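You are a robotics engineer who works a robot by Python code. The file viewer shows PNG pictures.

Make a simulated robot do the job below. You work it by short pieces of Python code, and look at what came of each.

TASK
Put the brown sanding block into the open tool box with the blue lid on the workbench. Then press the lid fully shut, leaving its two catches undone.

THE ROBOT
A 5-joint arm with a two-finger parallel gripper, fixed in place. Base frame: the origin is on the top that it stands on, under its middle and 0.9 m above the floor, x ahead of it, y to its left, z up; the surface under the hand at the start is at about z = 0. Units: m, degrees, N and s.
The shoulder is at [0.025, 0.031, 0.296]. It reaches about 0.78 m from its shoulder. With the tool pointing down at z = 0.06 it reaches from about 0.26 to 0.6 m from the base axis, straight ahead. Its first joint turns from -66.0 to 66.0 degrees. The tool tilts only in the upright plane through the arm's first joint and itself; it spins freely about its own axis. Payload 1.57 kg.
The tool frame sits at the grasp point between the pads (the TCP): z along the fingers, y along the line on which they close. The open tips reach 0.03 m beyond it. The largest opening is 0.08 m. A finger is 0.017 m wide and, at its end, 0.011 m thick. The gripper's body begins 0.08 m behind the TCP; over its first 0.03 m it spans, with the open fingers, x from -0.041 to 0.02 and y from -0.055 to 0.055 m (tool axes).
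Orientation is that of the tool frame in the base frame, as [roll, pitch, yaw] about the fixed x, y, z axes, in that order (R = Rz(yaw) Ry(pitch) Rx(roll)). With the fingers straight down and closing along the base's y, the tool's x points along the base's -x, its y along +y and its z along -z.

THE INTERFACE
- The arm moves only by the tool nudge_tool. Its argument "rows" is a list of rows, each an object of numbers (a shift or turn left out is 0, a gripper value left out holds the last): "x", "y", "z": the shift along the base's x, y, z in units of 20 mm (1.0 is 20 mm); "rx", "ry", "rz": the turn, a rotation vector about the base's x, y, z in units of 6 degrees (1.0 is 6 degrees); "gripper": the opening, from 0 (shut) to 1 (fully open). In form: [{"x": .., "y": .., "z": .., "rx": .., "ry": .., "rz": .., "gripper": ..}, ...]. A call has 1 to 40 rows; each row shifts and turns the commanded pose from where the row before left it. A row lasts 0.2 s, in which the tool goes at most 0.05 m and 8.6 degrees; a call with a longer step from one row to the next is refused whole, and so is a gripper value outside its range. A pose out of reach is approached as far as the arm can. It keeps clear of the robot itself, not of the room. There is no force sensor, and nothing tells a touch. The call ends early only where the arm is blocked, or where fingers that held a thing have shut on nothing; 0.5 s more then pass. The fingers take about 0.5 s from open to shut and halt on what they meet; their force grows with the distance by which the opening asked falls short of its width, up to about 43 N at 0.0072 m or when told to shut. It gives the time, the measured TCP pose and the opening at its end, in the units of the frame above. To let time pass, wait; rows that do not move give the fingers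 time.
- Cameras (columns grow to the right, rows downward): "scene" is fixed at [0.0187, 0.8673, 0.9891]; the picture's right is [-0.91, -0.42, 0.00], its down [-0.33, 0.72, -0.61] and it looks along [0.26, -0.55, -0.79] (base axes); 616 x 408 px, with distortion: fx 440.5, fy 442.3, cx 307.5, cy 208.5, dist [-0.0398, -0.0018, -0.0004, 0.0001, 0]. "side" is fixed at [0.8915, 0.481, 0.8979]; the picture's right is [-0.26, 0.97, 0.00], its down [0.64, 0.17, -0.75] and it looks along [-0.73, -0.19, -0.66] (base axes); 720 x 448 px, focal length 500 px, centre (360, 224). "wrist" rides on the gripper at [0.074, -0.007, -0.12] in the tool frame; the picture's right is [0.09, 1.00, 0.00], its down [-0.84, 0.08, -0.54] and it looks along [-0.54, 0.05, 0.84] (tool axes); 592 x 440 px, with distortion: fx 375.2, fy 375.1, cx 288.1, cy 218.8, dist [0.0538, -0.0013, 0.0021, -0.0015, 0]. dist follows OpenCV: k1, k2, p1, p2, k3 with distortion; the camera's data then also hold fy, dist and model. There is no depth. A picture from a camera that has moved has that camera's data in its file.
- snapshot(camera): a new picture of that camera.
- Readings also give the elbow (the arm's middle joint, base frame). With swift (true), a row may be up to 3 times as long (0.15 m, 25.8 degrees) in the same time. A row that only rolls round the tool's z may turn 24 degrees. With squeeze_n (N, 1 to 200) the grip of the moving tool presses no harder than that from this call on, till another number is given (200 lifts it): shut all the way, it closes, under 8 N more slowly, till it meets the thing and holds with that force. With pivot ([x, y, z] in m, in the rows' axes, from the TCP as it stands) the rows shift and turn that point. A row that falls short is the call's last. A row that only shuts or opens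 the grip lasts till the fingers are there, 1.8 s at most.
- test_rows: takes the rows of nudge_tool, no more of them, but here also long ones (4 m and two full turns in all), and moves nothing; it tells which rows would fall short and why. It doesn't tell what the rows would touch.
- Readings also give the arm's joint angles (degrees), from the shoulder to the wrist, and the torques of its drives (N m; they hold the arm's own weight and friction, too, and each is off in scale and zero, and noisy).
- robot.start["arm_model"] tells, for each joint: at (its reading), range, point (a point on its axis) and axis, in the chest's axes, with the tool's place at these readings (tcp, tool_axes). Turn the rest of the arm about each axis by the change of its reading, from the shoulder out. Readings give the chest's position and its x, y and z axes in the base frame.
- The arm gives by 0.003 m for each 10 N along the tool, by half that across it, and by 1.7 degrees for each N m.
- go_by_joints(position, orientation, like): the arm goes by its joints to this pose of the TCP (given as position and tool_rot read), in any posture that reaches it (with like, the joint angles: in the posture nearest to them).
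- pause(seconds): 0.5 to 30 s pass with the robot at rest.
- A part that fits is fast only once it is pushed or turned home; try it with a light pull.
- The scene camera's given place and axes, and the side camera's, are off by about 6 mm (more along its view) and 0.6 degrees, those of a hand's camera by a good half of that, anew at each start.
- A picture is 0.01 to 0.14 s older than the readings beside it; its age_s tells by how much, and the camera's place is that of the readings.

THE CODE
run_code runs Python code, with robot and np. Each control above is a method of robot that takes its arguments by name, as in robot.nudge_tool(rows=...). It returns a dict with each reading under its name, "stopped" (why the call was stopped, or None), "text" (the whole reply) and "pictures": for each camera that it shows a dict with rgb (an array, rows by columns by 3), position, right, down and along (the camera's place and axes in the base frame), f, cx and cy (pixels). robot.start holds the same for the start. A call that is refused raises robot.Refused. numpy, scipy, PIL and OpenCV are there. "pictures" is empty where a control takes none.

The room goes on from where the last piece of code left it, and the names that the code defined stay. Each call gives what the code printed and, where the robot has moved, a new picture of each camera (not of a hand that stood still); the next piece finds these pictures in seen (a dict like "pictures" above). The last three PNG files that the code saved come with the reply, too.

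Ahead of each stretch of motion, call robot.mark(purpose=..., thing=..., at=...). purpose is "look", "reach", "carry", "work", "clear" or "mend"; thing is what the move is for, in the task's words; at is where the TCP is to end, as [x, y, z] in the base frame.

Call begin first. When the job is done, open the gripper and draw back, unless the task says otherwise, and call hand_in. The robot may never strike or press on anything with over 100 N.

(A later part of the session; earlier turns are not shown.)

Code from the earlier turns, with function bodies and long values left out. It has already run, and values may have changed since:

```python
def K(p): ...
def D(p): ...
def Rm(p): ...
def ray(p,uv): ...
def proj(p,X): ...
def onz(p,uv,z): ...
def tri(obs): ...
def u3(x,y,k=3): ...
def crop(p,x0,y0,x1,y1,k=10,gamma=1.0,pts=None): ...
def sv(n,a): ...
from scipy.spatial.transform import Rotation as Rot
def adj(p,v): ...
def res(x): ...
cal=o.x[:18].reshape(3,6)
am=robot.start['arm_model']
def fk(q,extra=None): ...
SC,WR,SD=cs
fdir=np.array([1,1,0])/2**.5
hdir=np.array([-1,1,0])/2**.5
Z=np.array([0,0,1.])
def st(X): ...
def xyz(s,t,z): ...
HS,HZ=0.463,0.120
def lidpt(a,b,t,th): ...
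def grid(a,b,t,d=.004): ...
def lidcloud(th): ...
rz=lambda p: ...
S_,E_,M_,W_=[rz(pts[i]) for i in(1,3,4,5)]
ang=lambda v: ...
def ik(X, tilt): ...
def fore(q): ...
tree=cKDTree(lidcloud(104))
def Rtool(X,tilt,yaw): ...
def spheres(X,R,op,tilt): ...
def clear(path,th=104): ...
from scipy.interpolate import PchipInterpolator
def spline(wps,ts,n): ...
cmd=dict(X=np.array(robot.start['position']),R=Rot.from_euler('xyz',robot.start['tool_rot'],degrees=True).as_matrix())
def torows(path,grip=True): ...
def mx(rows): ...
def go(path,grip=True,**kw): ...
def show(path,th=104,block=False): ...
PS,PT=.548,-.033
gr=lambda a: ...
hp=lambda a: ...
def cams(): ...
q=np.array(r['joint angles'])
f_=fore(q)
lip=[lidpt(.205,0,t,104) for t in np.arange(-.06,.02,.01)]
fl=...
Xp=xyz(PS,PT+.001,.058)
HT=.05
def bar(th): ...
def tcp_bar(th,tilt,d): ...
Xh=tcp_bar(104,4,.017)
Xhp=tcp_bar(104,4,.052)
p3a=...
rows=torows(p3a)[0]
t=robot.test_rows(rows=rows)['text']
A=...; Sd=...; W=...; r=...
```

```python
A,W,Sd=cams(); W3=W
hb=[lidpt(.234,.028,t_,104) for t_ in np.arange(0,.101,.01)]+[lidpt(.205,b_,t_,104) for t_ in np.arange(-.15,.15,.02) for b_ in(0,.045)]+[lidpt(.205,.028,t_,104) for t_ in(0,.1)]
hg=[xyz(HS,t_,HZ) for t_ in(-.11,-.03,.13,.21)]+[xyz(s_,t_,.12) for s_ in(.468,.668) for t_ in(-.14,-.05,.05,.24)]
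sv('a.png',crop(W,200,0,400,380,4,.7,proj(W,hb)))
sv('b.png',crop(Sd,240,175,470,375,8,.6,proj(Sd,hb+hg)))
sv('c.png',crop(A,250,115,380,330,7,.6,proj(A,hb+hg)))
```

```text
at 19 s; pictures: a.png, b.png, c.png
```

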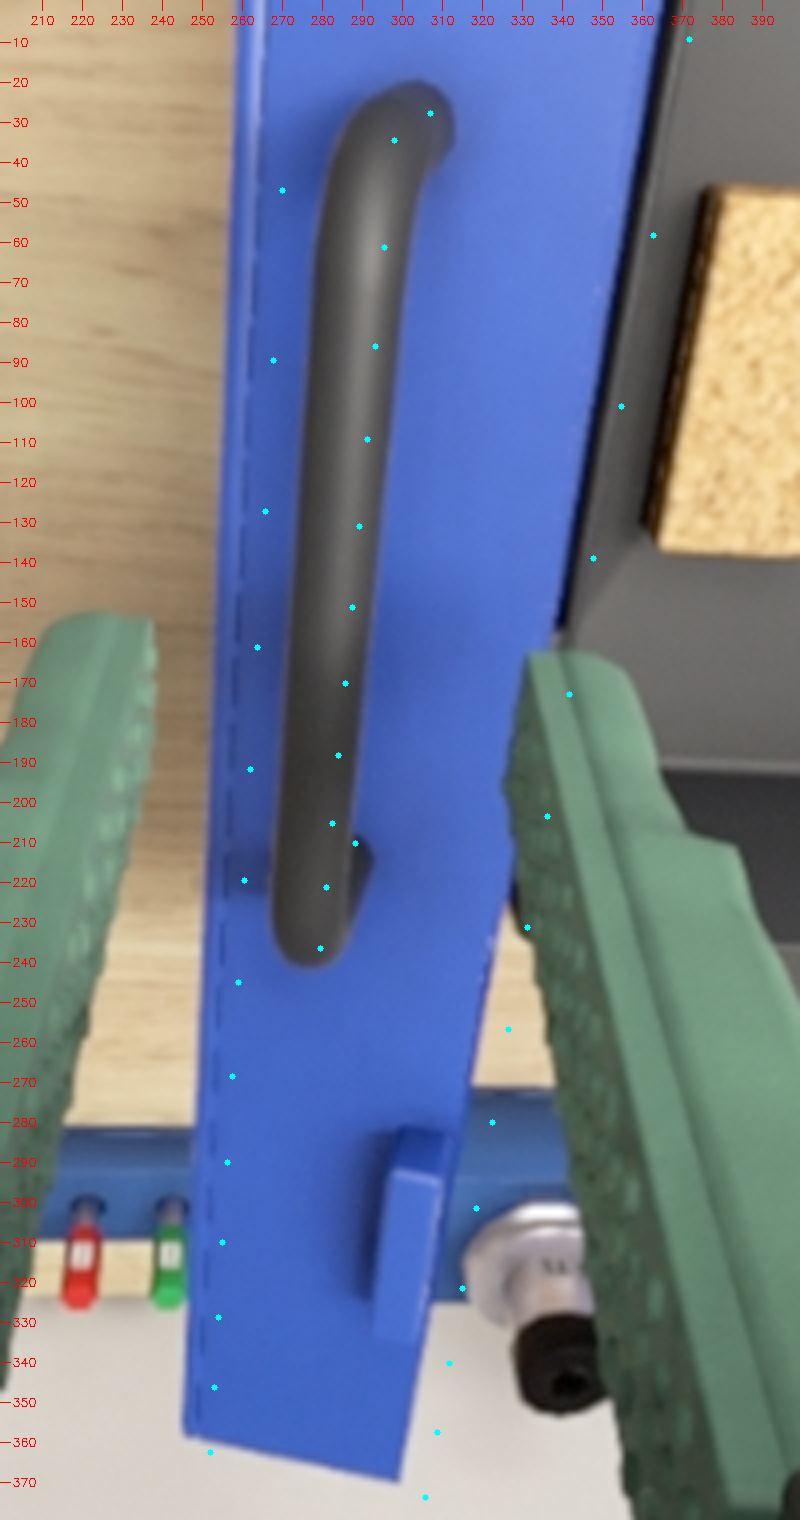

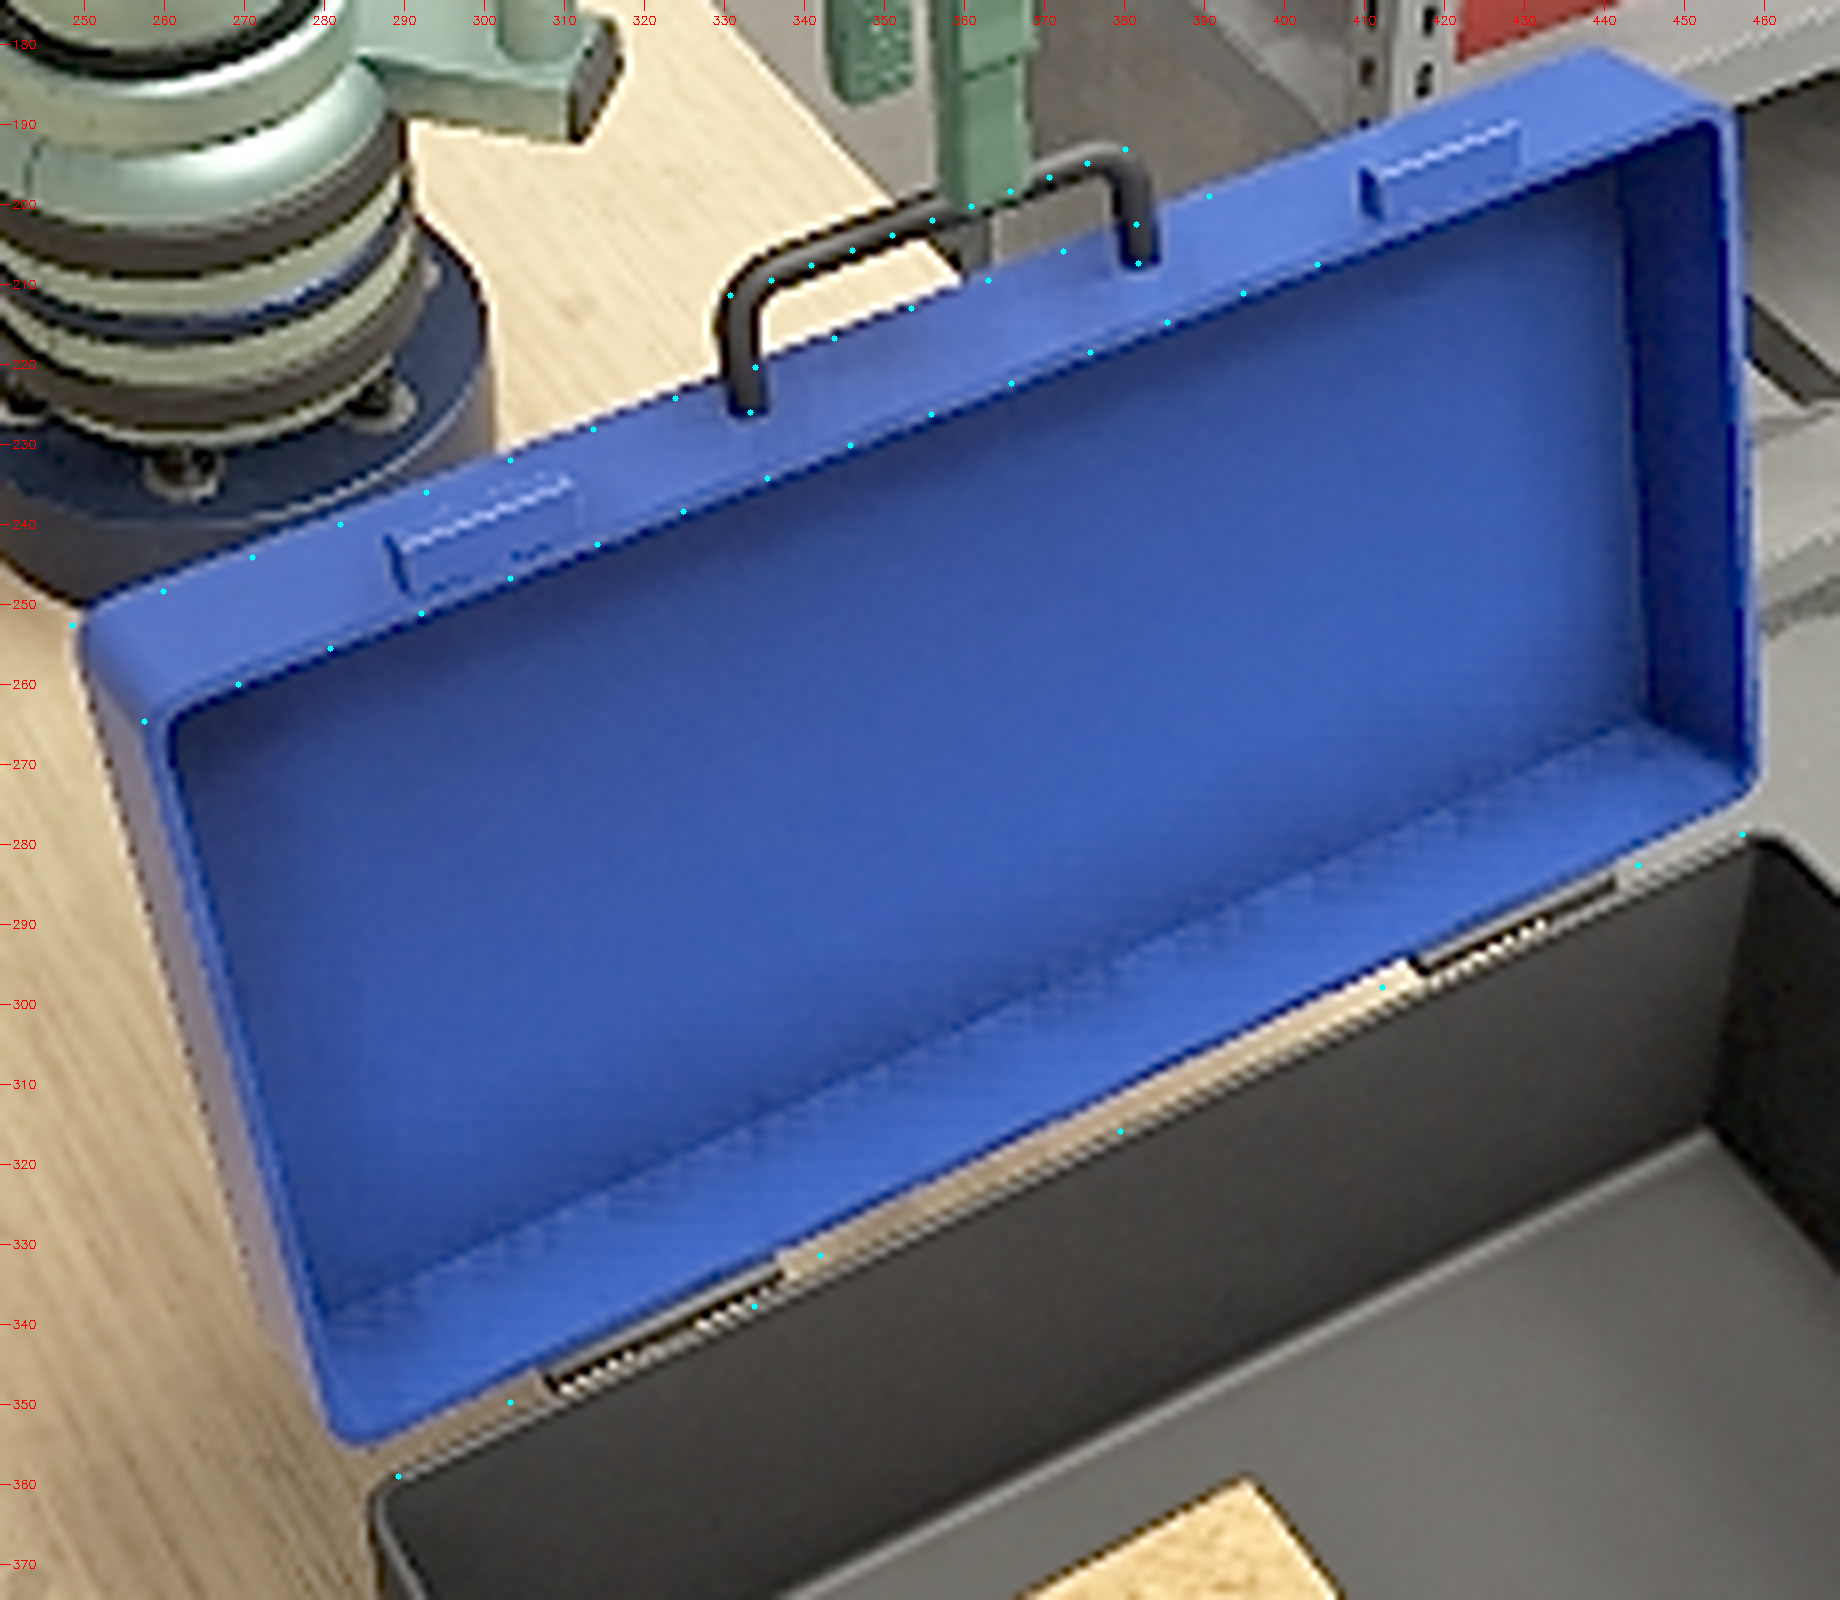

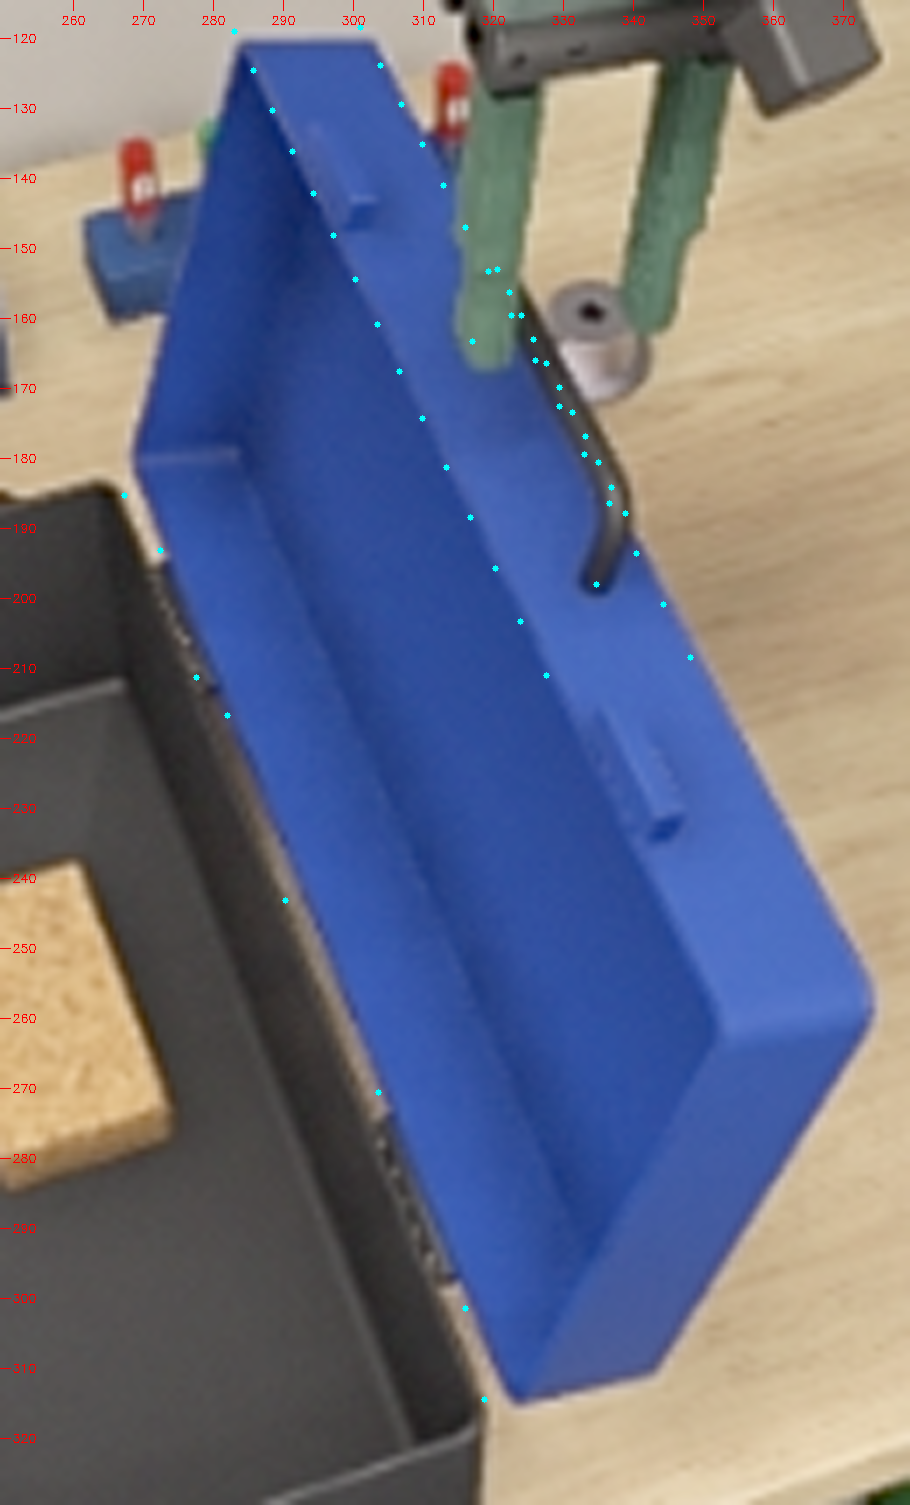

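```python
def line_sz(obs):
    # line along the hinge direction through pixels of several cameras
    Am=[];b=[]
    for p,uv in obs:
        o_,d=ray(p,uv); n=np.cross(d,hdir); n/=np.linalg.norm(n); Am.append([n@fdir,n@Z]); b.append(n@o_)
    x=np.linalg.lstsq(np.array(Am),np.array(b),rcond=None)[0]; return x,np.array(Am)@x-b
print('bar',line_sz([(W,(281.3,158)),(Sd,(345,205)),(A,(331.8,173)),(WR,u3(1090,502))]))
print('hinge',line_sz([(Sd,(322,340)),(Sd,(428,290)),(A,(277,204)),(A,(309.3,286))]))
Rn=Rot.from_euler('xyz',r['tool_rot'],degrees=True).as_matrix(); Xn=np.array(r['position'])
print('tips',proj(W,[Xn+Rn@[.0075,sg*.0186,.03] for sg in(-1,1)]))
HS,HZ=.462,.1208
BS,BZ=.378,.3405; BR=np.hypot(BS-HS,BZ-HZ); BA=np.degrees(np.arctan2(BZ-HZ,BS-HS))-104.7; print(BR,BA)
def bar(th): return xyz(HS+BR*np.cos(np.radians(th+BA)),HT,HZ+BR*np.sin(np.radians(th+BA)))
tl=PchipInterpolator([0,10,30,60,104.7],[29,28.5,25,17,4])
def arc(ths,d=.018): return [(tcp_bar(th,float(tl(th)),d),float(tl(th)),-45,.01) for th in ths]
pa=arc(np.linspace(104.7,2,22))
for (X,ti,_,_),th in zip(pa,np.linspace(104.7,2,22)):
    R=Rtool(X,ti,-45); print('%.0f'%th,st(X),ik(X,ti)[[1,3,5]].round(0),'lid edge in tool',(R.T@(lidpt(.205,.046,HT,th)-X))[1:])
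print(robot.test_rows(rows=torows(pa,False)[0])['text'])
```

```text
bar (array([0.3783, 0.3427]), array([ 0.002 , -0.0005, -0.0003, -0.0015]))
hinge (array([0.4638, 0.1233]), array([ 0.0003, -0.0003,  0.0007, -0.0007]))
tips [[244.431  152.0363]
 [333.4994 159.5652]]
0.23521073529922057 6.223832542422741
105 [0.3768 0.0498 0.3585] [-0. 91. 85.] lid edge in tool [-0.0148  0.0501]
100 [0.3953 0.0498 0.3648] [ 3. 87. 85.] lid edge in tool [-0.0182  0.0483]
95 [0.4144 0.0497 0.3694] [ 6. 83. 85.] lid edge in tool [-0.0215  0.0461]
90 [0.4338 0.0497 0.3724] [ 9. 78. 84.] lid edge in tool [-0.0245  0.0435]
85 [0.4534 0.0497 0.3737] [13. 74. 84.] lid edge in tool [-0.0271  0.0407]
80 [0.473  0.0496 0.3732] [16. 70. 83.] lid edge in tool [-0.0295  0.0376]
75 [0.4925 0.0496 0.371 ] [20. 66. 82.] lid edge in tool [-0.0314  0.0342]
70 [0.5118 0.0496 0.3672] [23. 62. 81.] lid edge in tool [-0.033   0.0307]
66 [0.5307 0.0496 0.3616] [27. 58. 80.] lid edge in tool [-0.0342  0.027 ]
61 [0.5491 0.0495 0.3544] [30. 54. 79.] lid edge in tool [-0.035   0.0232]
56 [0.5668 0.0495 0.3456] [34. 51. 77.] lid edge in tool [-0.0353  0.0194]
51 [0.5836 0.0495 0.3353] [37. 48. 76.] lid edge in tool [-0.0353  0.0155]
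46 [0.5996 0.0495 0.3236] [40. 45. 73.] lid edge in tool [-0.0348  0.0117]
41 [0.6146 0.0495 0.3104] [43. 43. 71.] lid edge in tool [-0.0339  0.0079]
36 [0.6284 0.0494 0.2961] [46. 41. 69.] lid edge in tool [-0.0326  0.0044]
31 [0.6409 0.0494 0.2806] [49. 39. 66.] lid edge in tool [-0.031  0.001]
26 [0.6522 0.0494 0.264 ] [52. 38. 64.] lid edge in tool [-0.0291 -0.0021]
22 [0.662  0.0494 0.2465] [55. 37. 61.] lid edge in tool [-0.0269 -0.005 ]
17 [0.6703 0.0494 0.2282] [57. 37. 58.] lid edge in tool [-0.0244 -0.0076]
12 [0.6772 0.0494 0.2093] [59. 37. 55.] lid edge in tool [-0.0218 -0.0098]
7 [0.6824 0.0494 0.19  ] [62. 36. 53.] lid edge in tool [-0.0192 -0.0117]
2 [0.6861 0.0494 0.1702] [64. 36. 51.] lid edge in tool [-0.0164 -0.0133]
every row is in reach
at 19 s; pictures: scene, wrist, side
```

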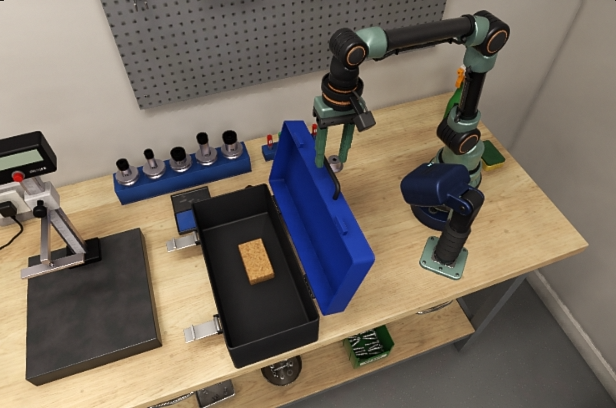

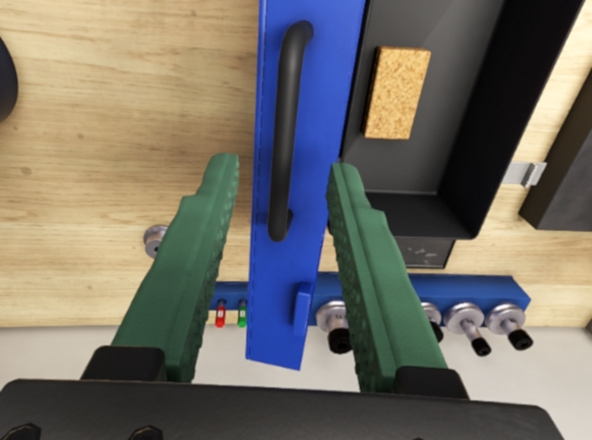

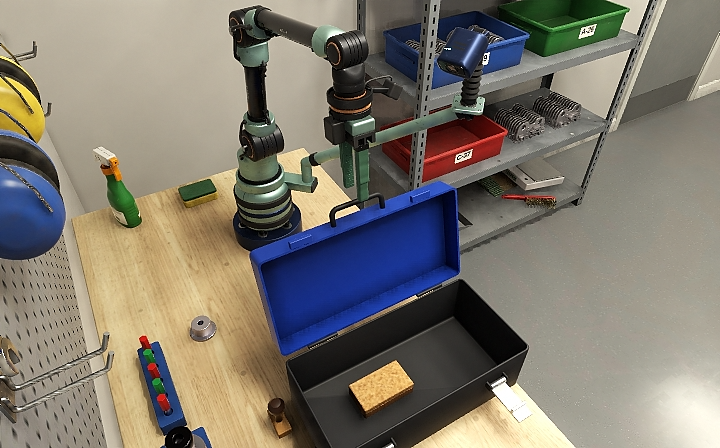

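```python
HS,HZ=.463,.1215
BS,BZ=.3795,.3412; BR=np.hypot(BS-HS,BZ-HZ); BA=np.degrees(np.arctan2(BZ-HZ,BS-HS))-104.5
tl=PchipInterpolator([0,10,30,60,104.5],[26.8,26.3,23,15.5,4])
Xh=arc([104.5],.017)[0][0]
p=spline([(Xhp,4,-45,.036),(Xh,4,-45,.026)],[0,1],3)+[(Xh,4,-45,0)]
r=go(p,squeeze_n=8)
if .005<r['opening']<.014:
    robot.mark(purpose='work',thing='blue lid',at=arc([8],.017)[0][0].tolist())
    r=go(arc([102,98,93.5,89,84,79,74,69,64,59,54.5,50.5,48],.017),False)
```

```text
time_s: 21.2
position: [0.2318, 0.3023, 0.3572]
tool_rot: [176.1, -0.5, 134.9]
opening: 0.0097
joint angles: [-52.5, -0.1, 0.0, 91.0, 0.0, 85.2, 97.6]
joint torques: [-0.03, -4.72, -0.01, -4.11, 0.04, -0.09, 0.01]
elbow: [0.0384, 0.0506, 0.551]
joints allow a turn about the tool's z of: [70.0, -270.0]
chest position: [-0.0, -0.001, 0.2963]
chest axes: [[1.0, 0.0, 0.0], [0.0, 1.0, 0.0], [0.0, 0.0, 1.0]] None 
aim [0.2323 0.3028 0.3582] stz [0.3777 0.0499 0.3572]
time_s: 24.2
position: [0.3856, 0.455, 0.3281]
tool_rot: [162.0, -1.5, 134.8]
opening: 0.0098
joint angles: [-49.7, 43.2, 0.0, 39.1, 0.0, 79.7, 95.1]
joint torques: [0.61, -9.73, -0.02, -4.76, 0.04, -0.59, -0.01]
elbow: [0.1503, 0.1765, 0.47]
joints allow a turn about the tool's z of: [70.0, -260.0]
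chest position: [-0.0, -0.001, 0.2963]
chest axes: [[1.0, 0.0, 0.0], [0.0, 1.0, 0.0], [0.0, 0.0, 1.0]] None 
aim [0.3855 0.4555 0.3285] stz [0.5944 0.0491 0.3281]
at 24 s; pictures: scene, wrist, side
```

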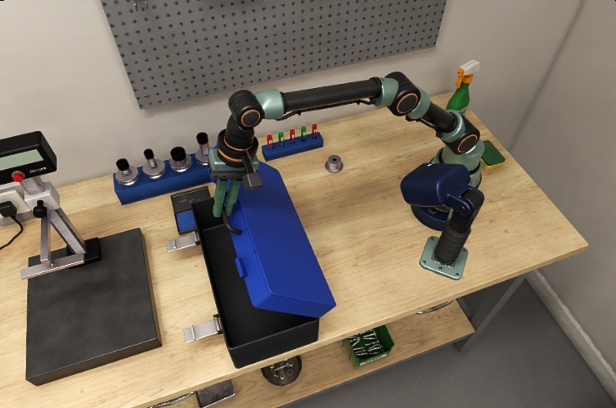

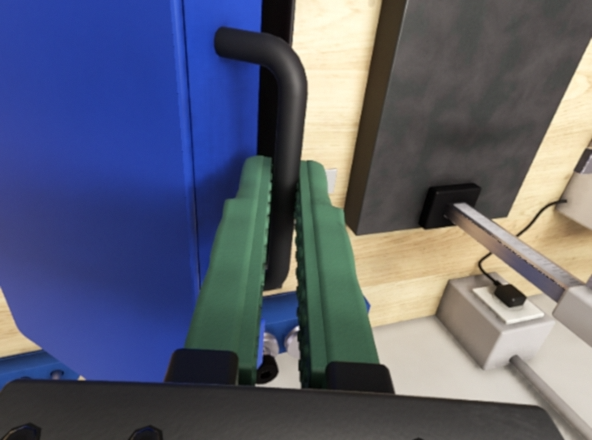

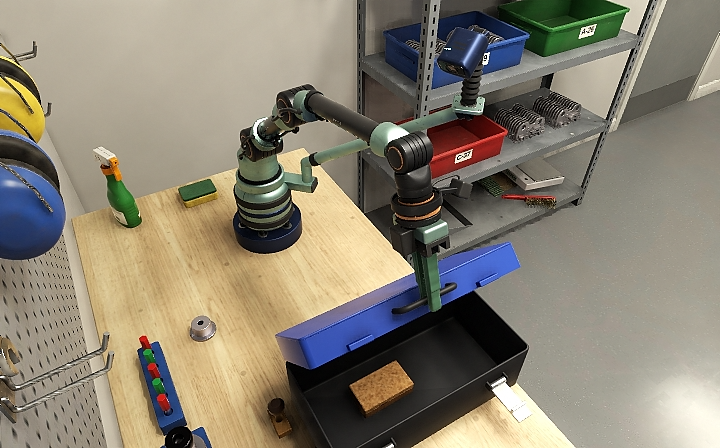

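```python
A,W,Sd=cams()
def lidmarks(th): return [bar(th)+(t_-HT)*hdir for t_ in np.arange(0,.101,.02)]+[lidpt(.204,b_,t_,th) for t_ in np.arange(-.15,.251,.04) for b_ in(0,.045)]+[lidpt(.204,.026,t_,th) for t_ in(0,.1)]
Rn=Rot.from_euler('xyz',r['tool_rot'],degrees=True).as_matrix(); Xn=np.array(r['position'])
cal[1][0]+=.0022; A,W,Sd=cams()
sv('a.png',crop(W,150,0,400,380,4,.7,proj(W,lidmarks(48))))
sv('b.png',crop(Sd,270,230,540,380,7,.6,proj(Sd,lidmarks(48))))
# finger profile on its camera-side face
for uv in[(246,160),(236,198),(225,201),(218,235),(185,345),(325,168),(331,206),(342,209),(379,362)]:
    o_,d=ray(W,uv); o2=Rn.T@(o_-Xn); d2=Rn.T@d; print(uv,o2+d2*(.007-o2[0])/d2[0])
o2=ang(W_-E_)-am['at'][1]-am['at'][3]
```

```text
(246, 160) [ 0.007  -0.0141  0.028 ]
(236, 198) [ 0.007  -0.0146 -0.0036]
(225, 201) [ 0.007  -0.018  -0.0062]
(218, 235) [ 0.007  -0.0173 -0.0258]
(185, 345) [ 0.007  -0.0179 -0.0643]
(325, 168) [0.007  0.0187 0.0267]
(331, 206) [ 0.007   0.0181 -0.004 ]
(342, 209) [ 0.007   0.0218 -0.0054]
(379, 362) [ 0.007   0.0219 -0.0658]
at 24 s; pictures: a.png, b.png
```

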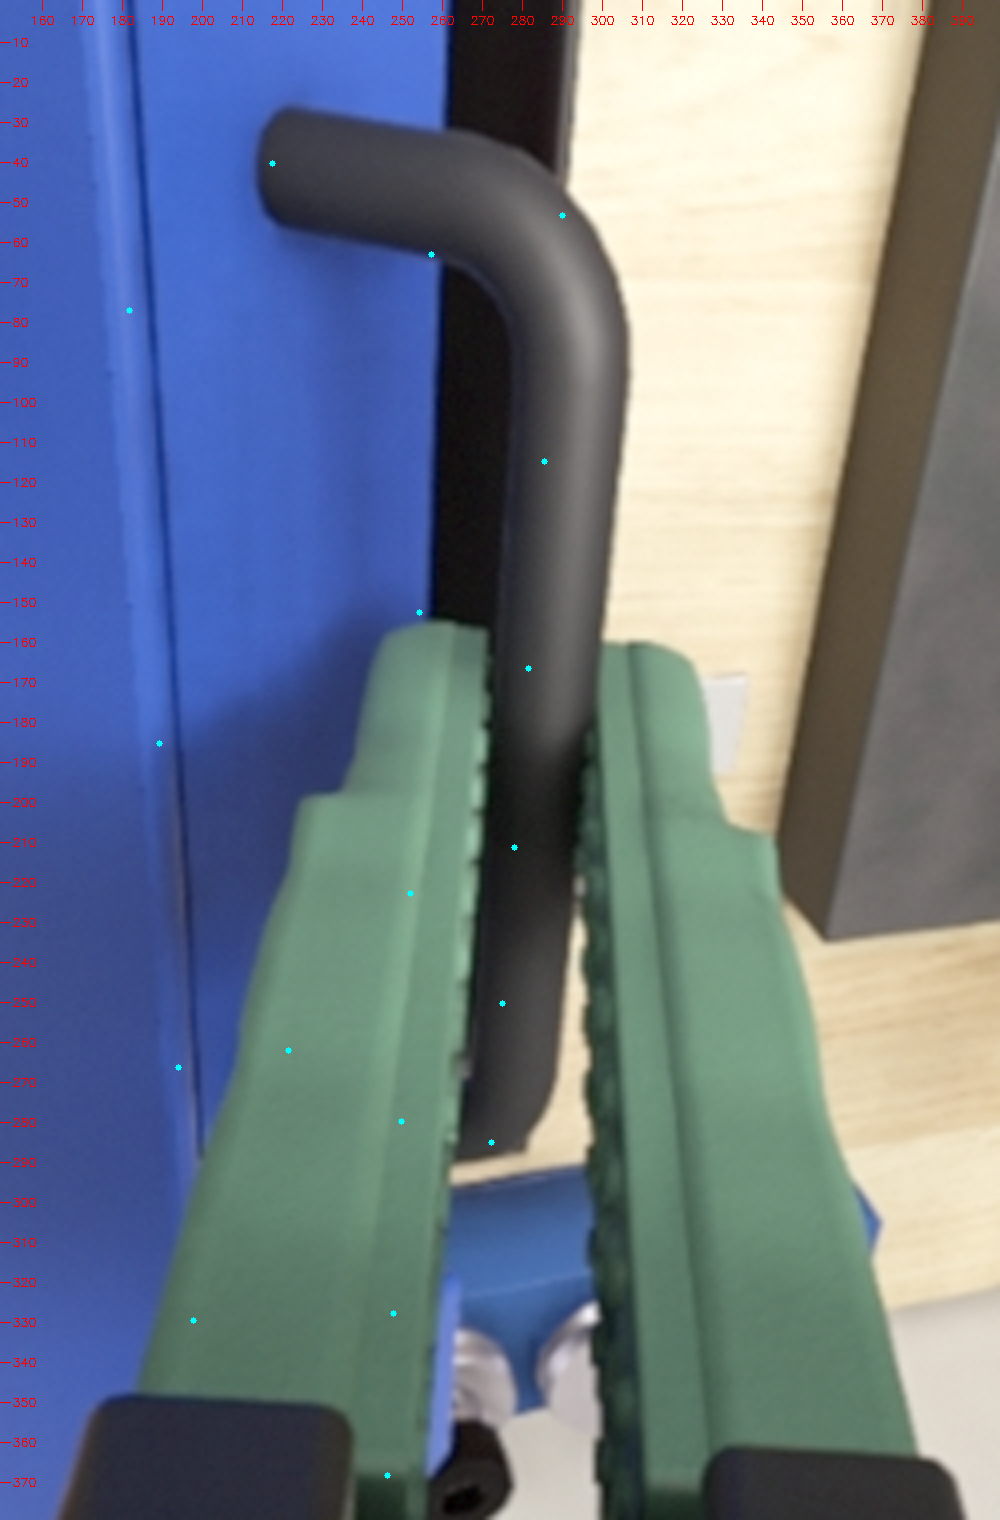

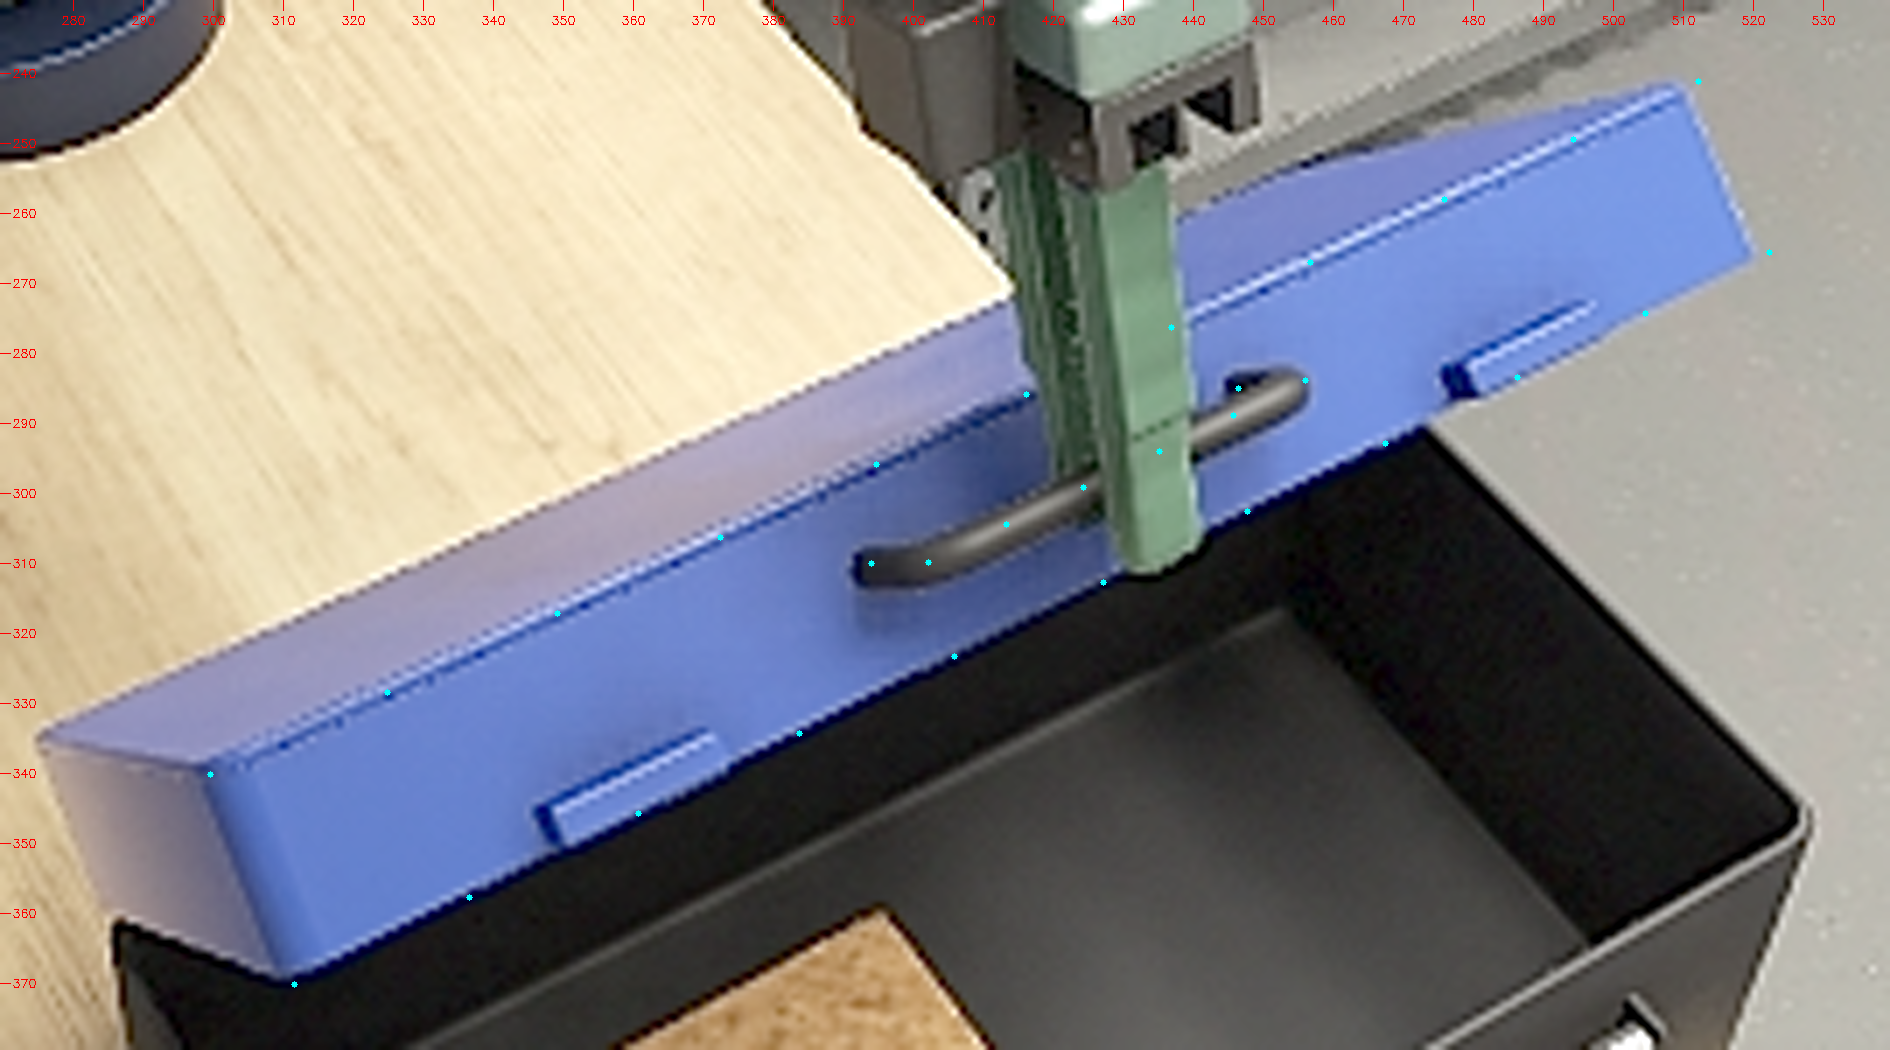

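```python
cal[1][0]-=.0019
p=arc([45.5,41.5,37,32,27,22.5,18.5,15,12,9.5,8],.017)
t=robot.test_rows(rows=torows(p,False)[0])['text']; print(t)
if 'every row' in t: r=go(p,False)
```

```text
every row is in reach
time_s: 26.7
position: [0.4483, 0.5169, 0.1937]
tool_rot: [154.1, -2.1, 135.0]
opening: 0.0098
joint angles: [-49.1, 67.7, 0.0, 24.0, 0.0, 62.4, 94.6]
joint torques: [-0.11, -12.37, -0.01, -6.06, 0.04, -1.41, 0.0]
elbow: [0.1893, 0.2183, 0.371]
joints allow a turn about the tool's z of: [70.0, -260.0]
chest position: [-0.0, -0.001, 0.2963]
chest axes: [[1.0, 0.0, 0.0], [0.0, 1.0, 0.0], [0.0, 0.0, 1.0]] None 
aim [0.4481 0.5181 0.1948] stz [0.6825 0.0485 0.1937]
at 27 s; pictures: scene, wrist, side
```

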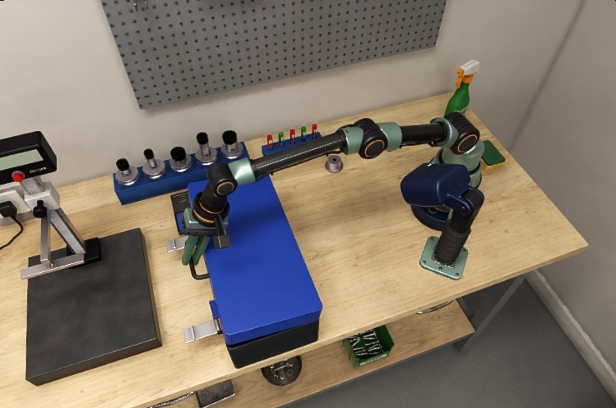

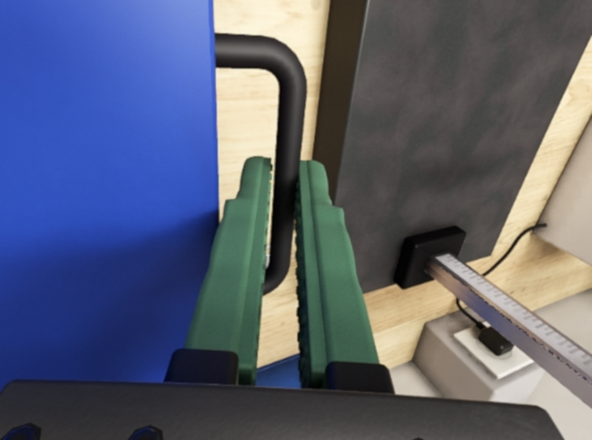

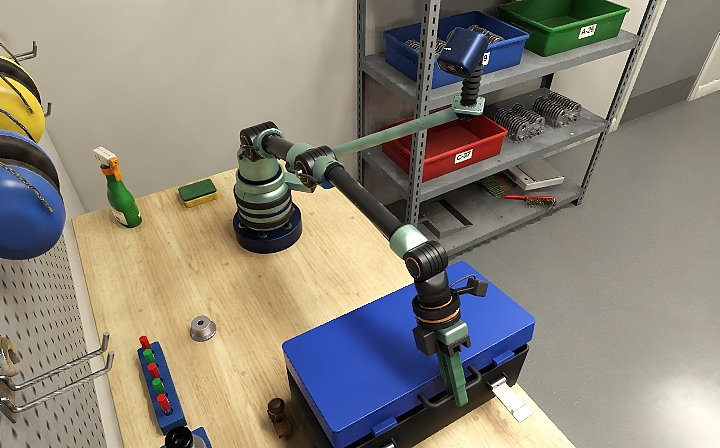

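```python
X0=cmd['X'].copy(); R0=cmd['R'].copy(); t0=float(tl(8)); yv,zv=R0[:,1],R0[:,2]
def tcp_tip(s_,z_,tilt): b=xyz(s_,HT,z_); return b-.03*Rtool(b,tilt,-45)[:,2]
X1=X0+.0022*yv
pa=[(X0+.001*yv,t0,-45,.015),(X1,t0,-45,.015),(X1-.004*zv,t0,-45,.015),(X1-.012*zv,t0,-45,.015),(X1-.022*zv,t0,-45,.015),(X1-.037*zv,t0,-45,.015),(X1-.054*zv,t0,-45,.015)]
PTI=17; Xa=tcp_tip(.635,.212,PTI)
pb=spline([pa[-1],(tcp_tip(.652,.222,22),22,-45,.015),(Xa,PTI,-45,.015)],[0,.5,1],4)
t=robot.test_rows(rows=torows(pa+pb+[(tcp_tip(.638,.16,PTI),PTI,-45,.015)])[0])['text']; print(t,[ik(x[0],x[1])[3].round() for x in pa+pb])
if 'every row' in t:
    robot.mark(purpose='reach',thing='blue lid',at=Xa.tolist())
    r=go(pa+pb)
```

```text
every row is in reach [np.float64(24.0), np.float64(22.0), np.float64(24.0), np.float64(27.0), np.float64(31.0), np.float64(34.0), np.float64(38.0), np.float64(39.0), np.float64(39.0), np.float64(38.0), np.float64(37.0)]
time_s: 29.6
position: [0.4061, 0.4782, 0.2416]
tool_rot: [163.2, -1.3, 134.7]
opening: 0.0146
joint angles: [-49.5, 54.3, 0.0, 36.4, 0.0, 72.4, 94.9]
joint torques: [-0.16, -9.49, -0.02, -4.63, 0.03, -0.2, 0.0]
elbow: [0.1707, 0.1989, 0.4271]
joints allow a turn about the tool's z of: [70.0, -260.0]
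chest position: [-0.0, -0.001, 0.2963]
chest axes: [[1.0, 0.0, 0.0], [0.0, 1.0, 0.0], [0.0, 0.0, 1.0]] None 
aim [0.408  0.4777 0.2407] stz [0.6253 0.051  0.2416]
at 30 s; pictures: scene, wrist, side
```

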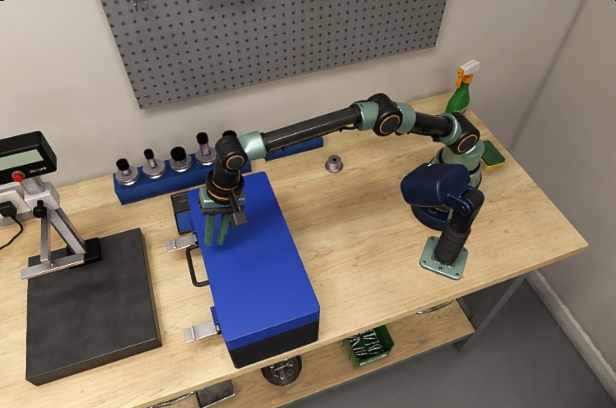

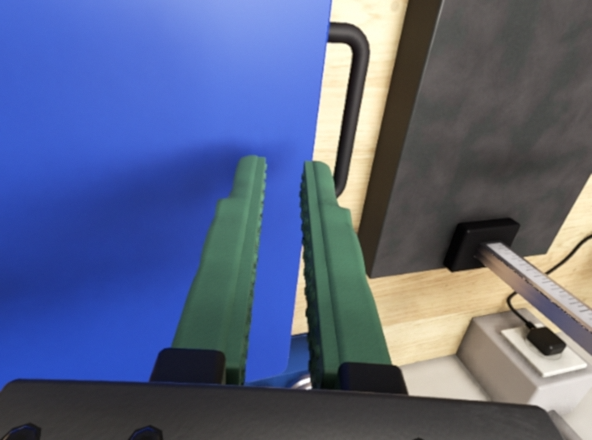

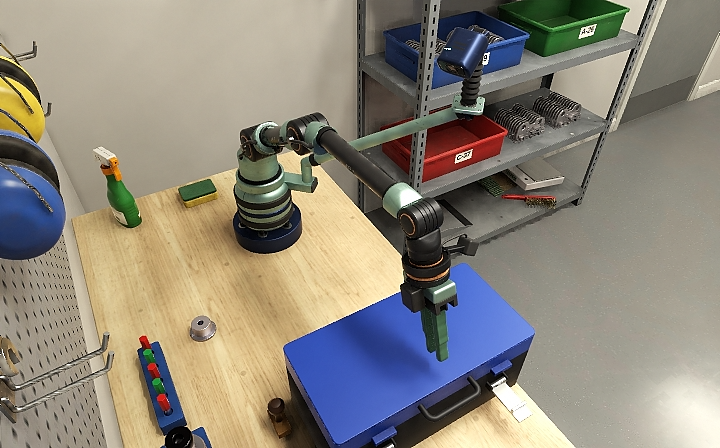

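```python
A,W,Sd=cams(); pre=(A,W,Sd)
m0=[lidpt(.204,b_,t_,0) for t_ in np.arange(-.15,.251,.04) for b_ in(0,.045)]+[lidpt(a_,b_,t_,0) for a_ in np.arange(.005,.2,.04) for b_ in(0,.045) for t_ in(-.15,.25)]+[bar(0)]
sv('a.png',crop(Sd,370,290,550,448,8,.55,proj(Sd,m0)))
sv('b.png',crop(A,175,270,330,375,10,.55,proj(A,m0)))
sv('c.png',crop(Sd,270,320,400,448,8,.55))
for th in(0,1,2,3,4): print(th,proj(Sd,bar(th)),proj(A,bar(th)),proj(W,bar(th)))
```

```text
0 [[456.1365 404.1767]] [[191.5653 265.4738]] [[351.1726 123.7743]]
1 [[456.272 402.629]] [[191.4043 264.4616]] [[353.2927 125.9203]]
2 [[456.3794 401.0391]] [[191.2752 263.4356]] [[355.3633 128.1278]]
3 [[456.4584 399.4075]] [[191.1784 262.3959]] [[357.3818 130.3993]]
4 [[456.5087 397.7346]] [[191.1144 261.343 ]] [[359.3456 132.7375]]
at 30 s; pictures: a.png, b.png, c.png
```

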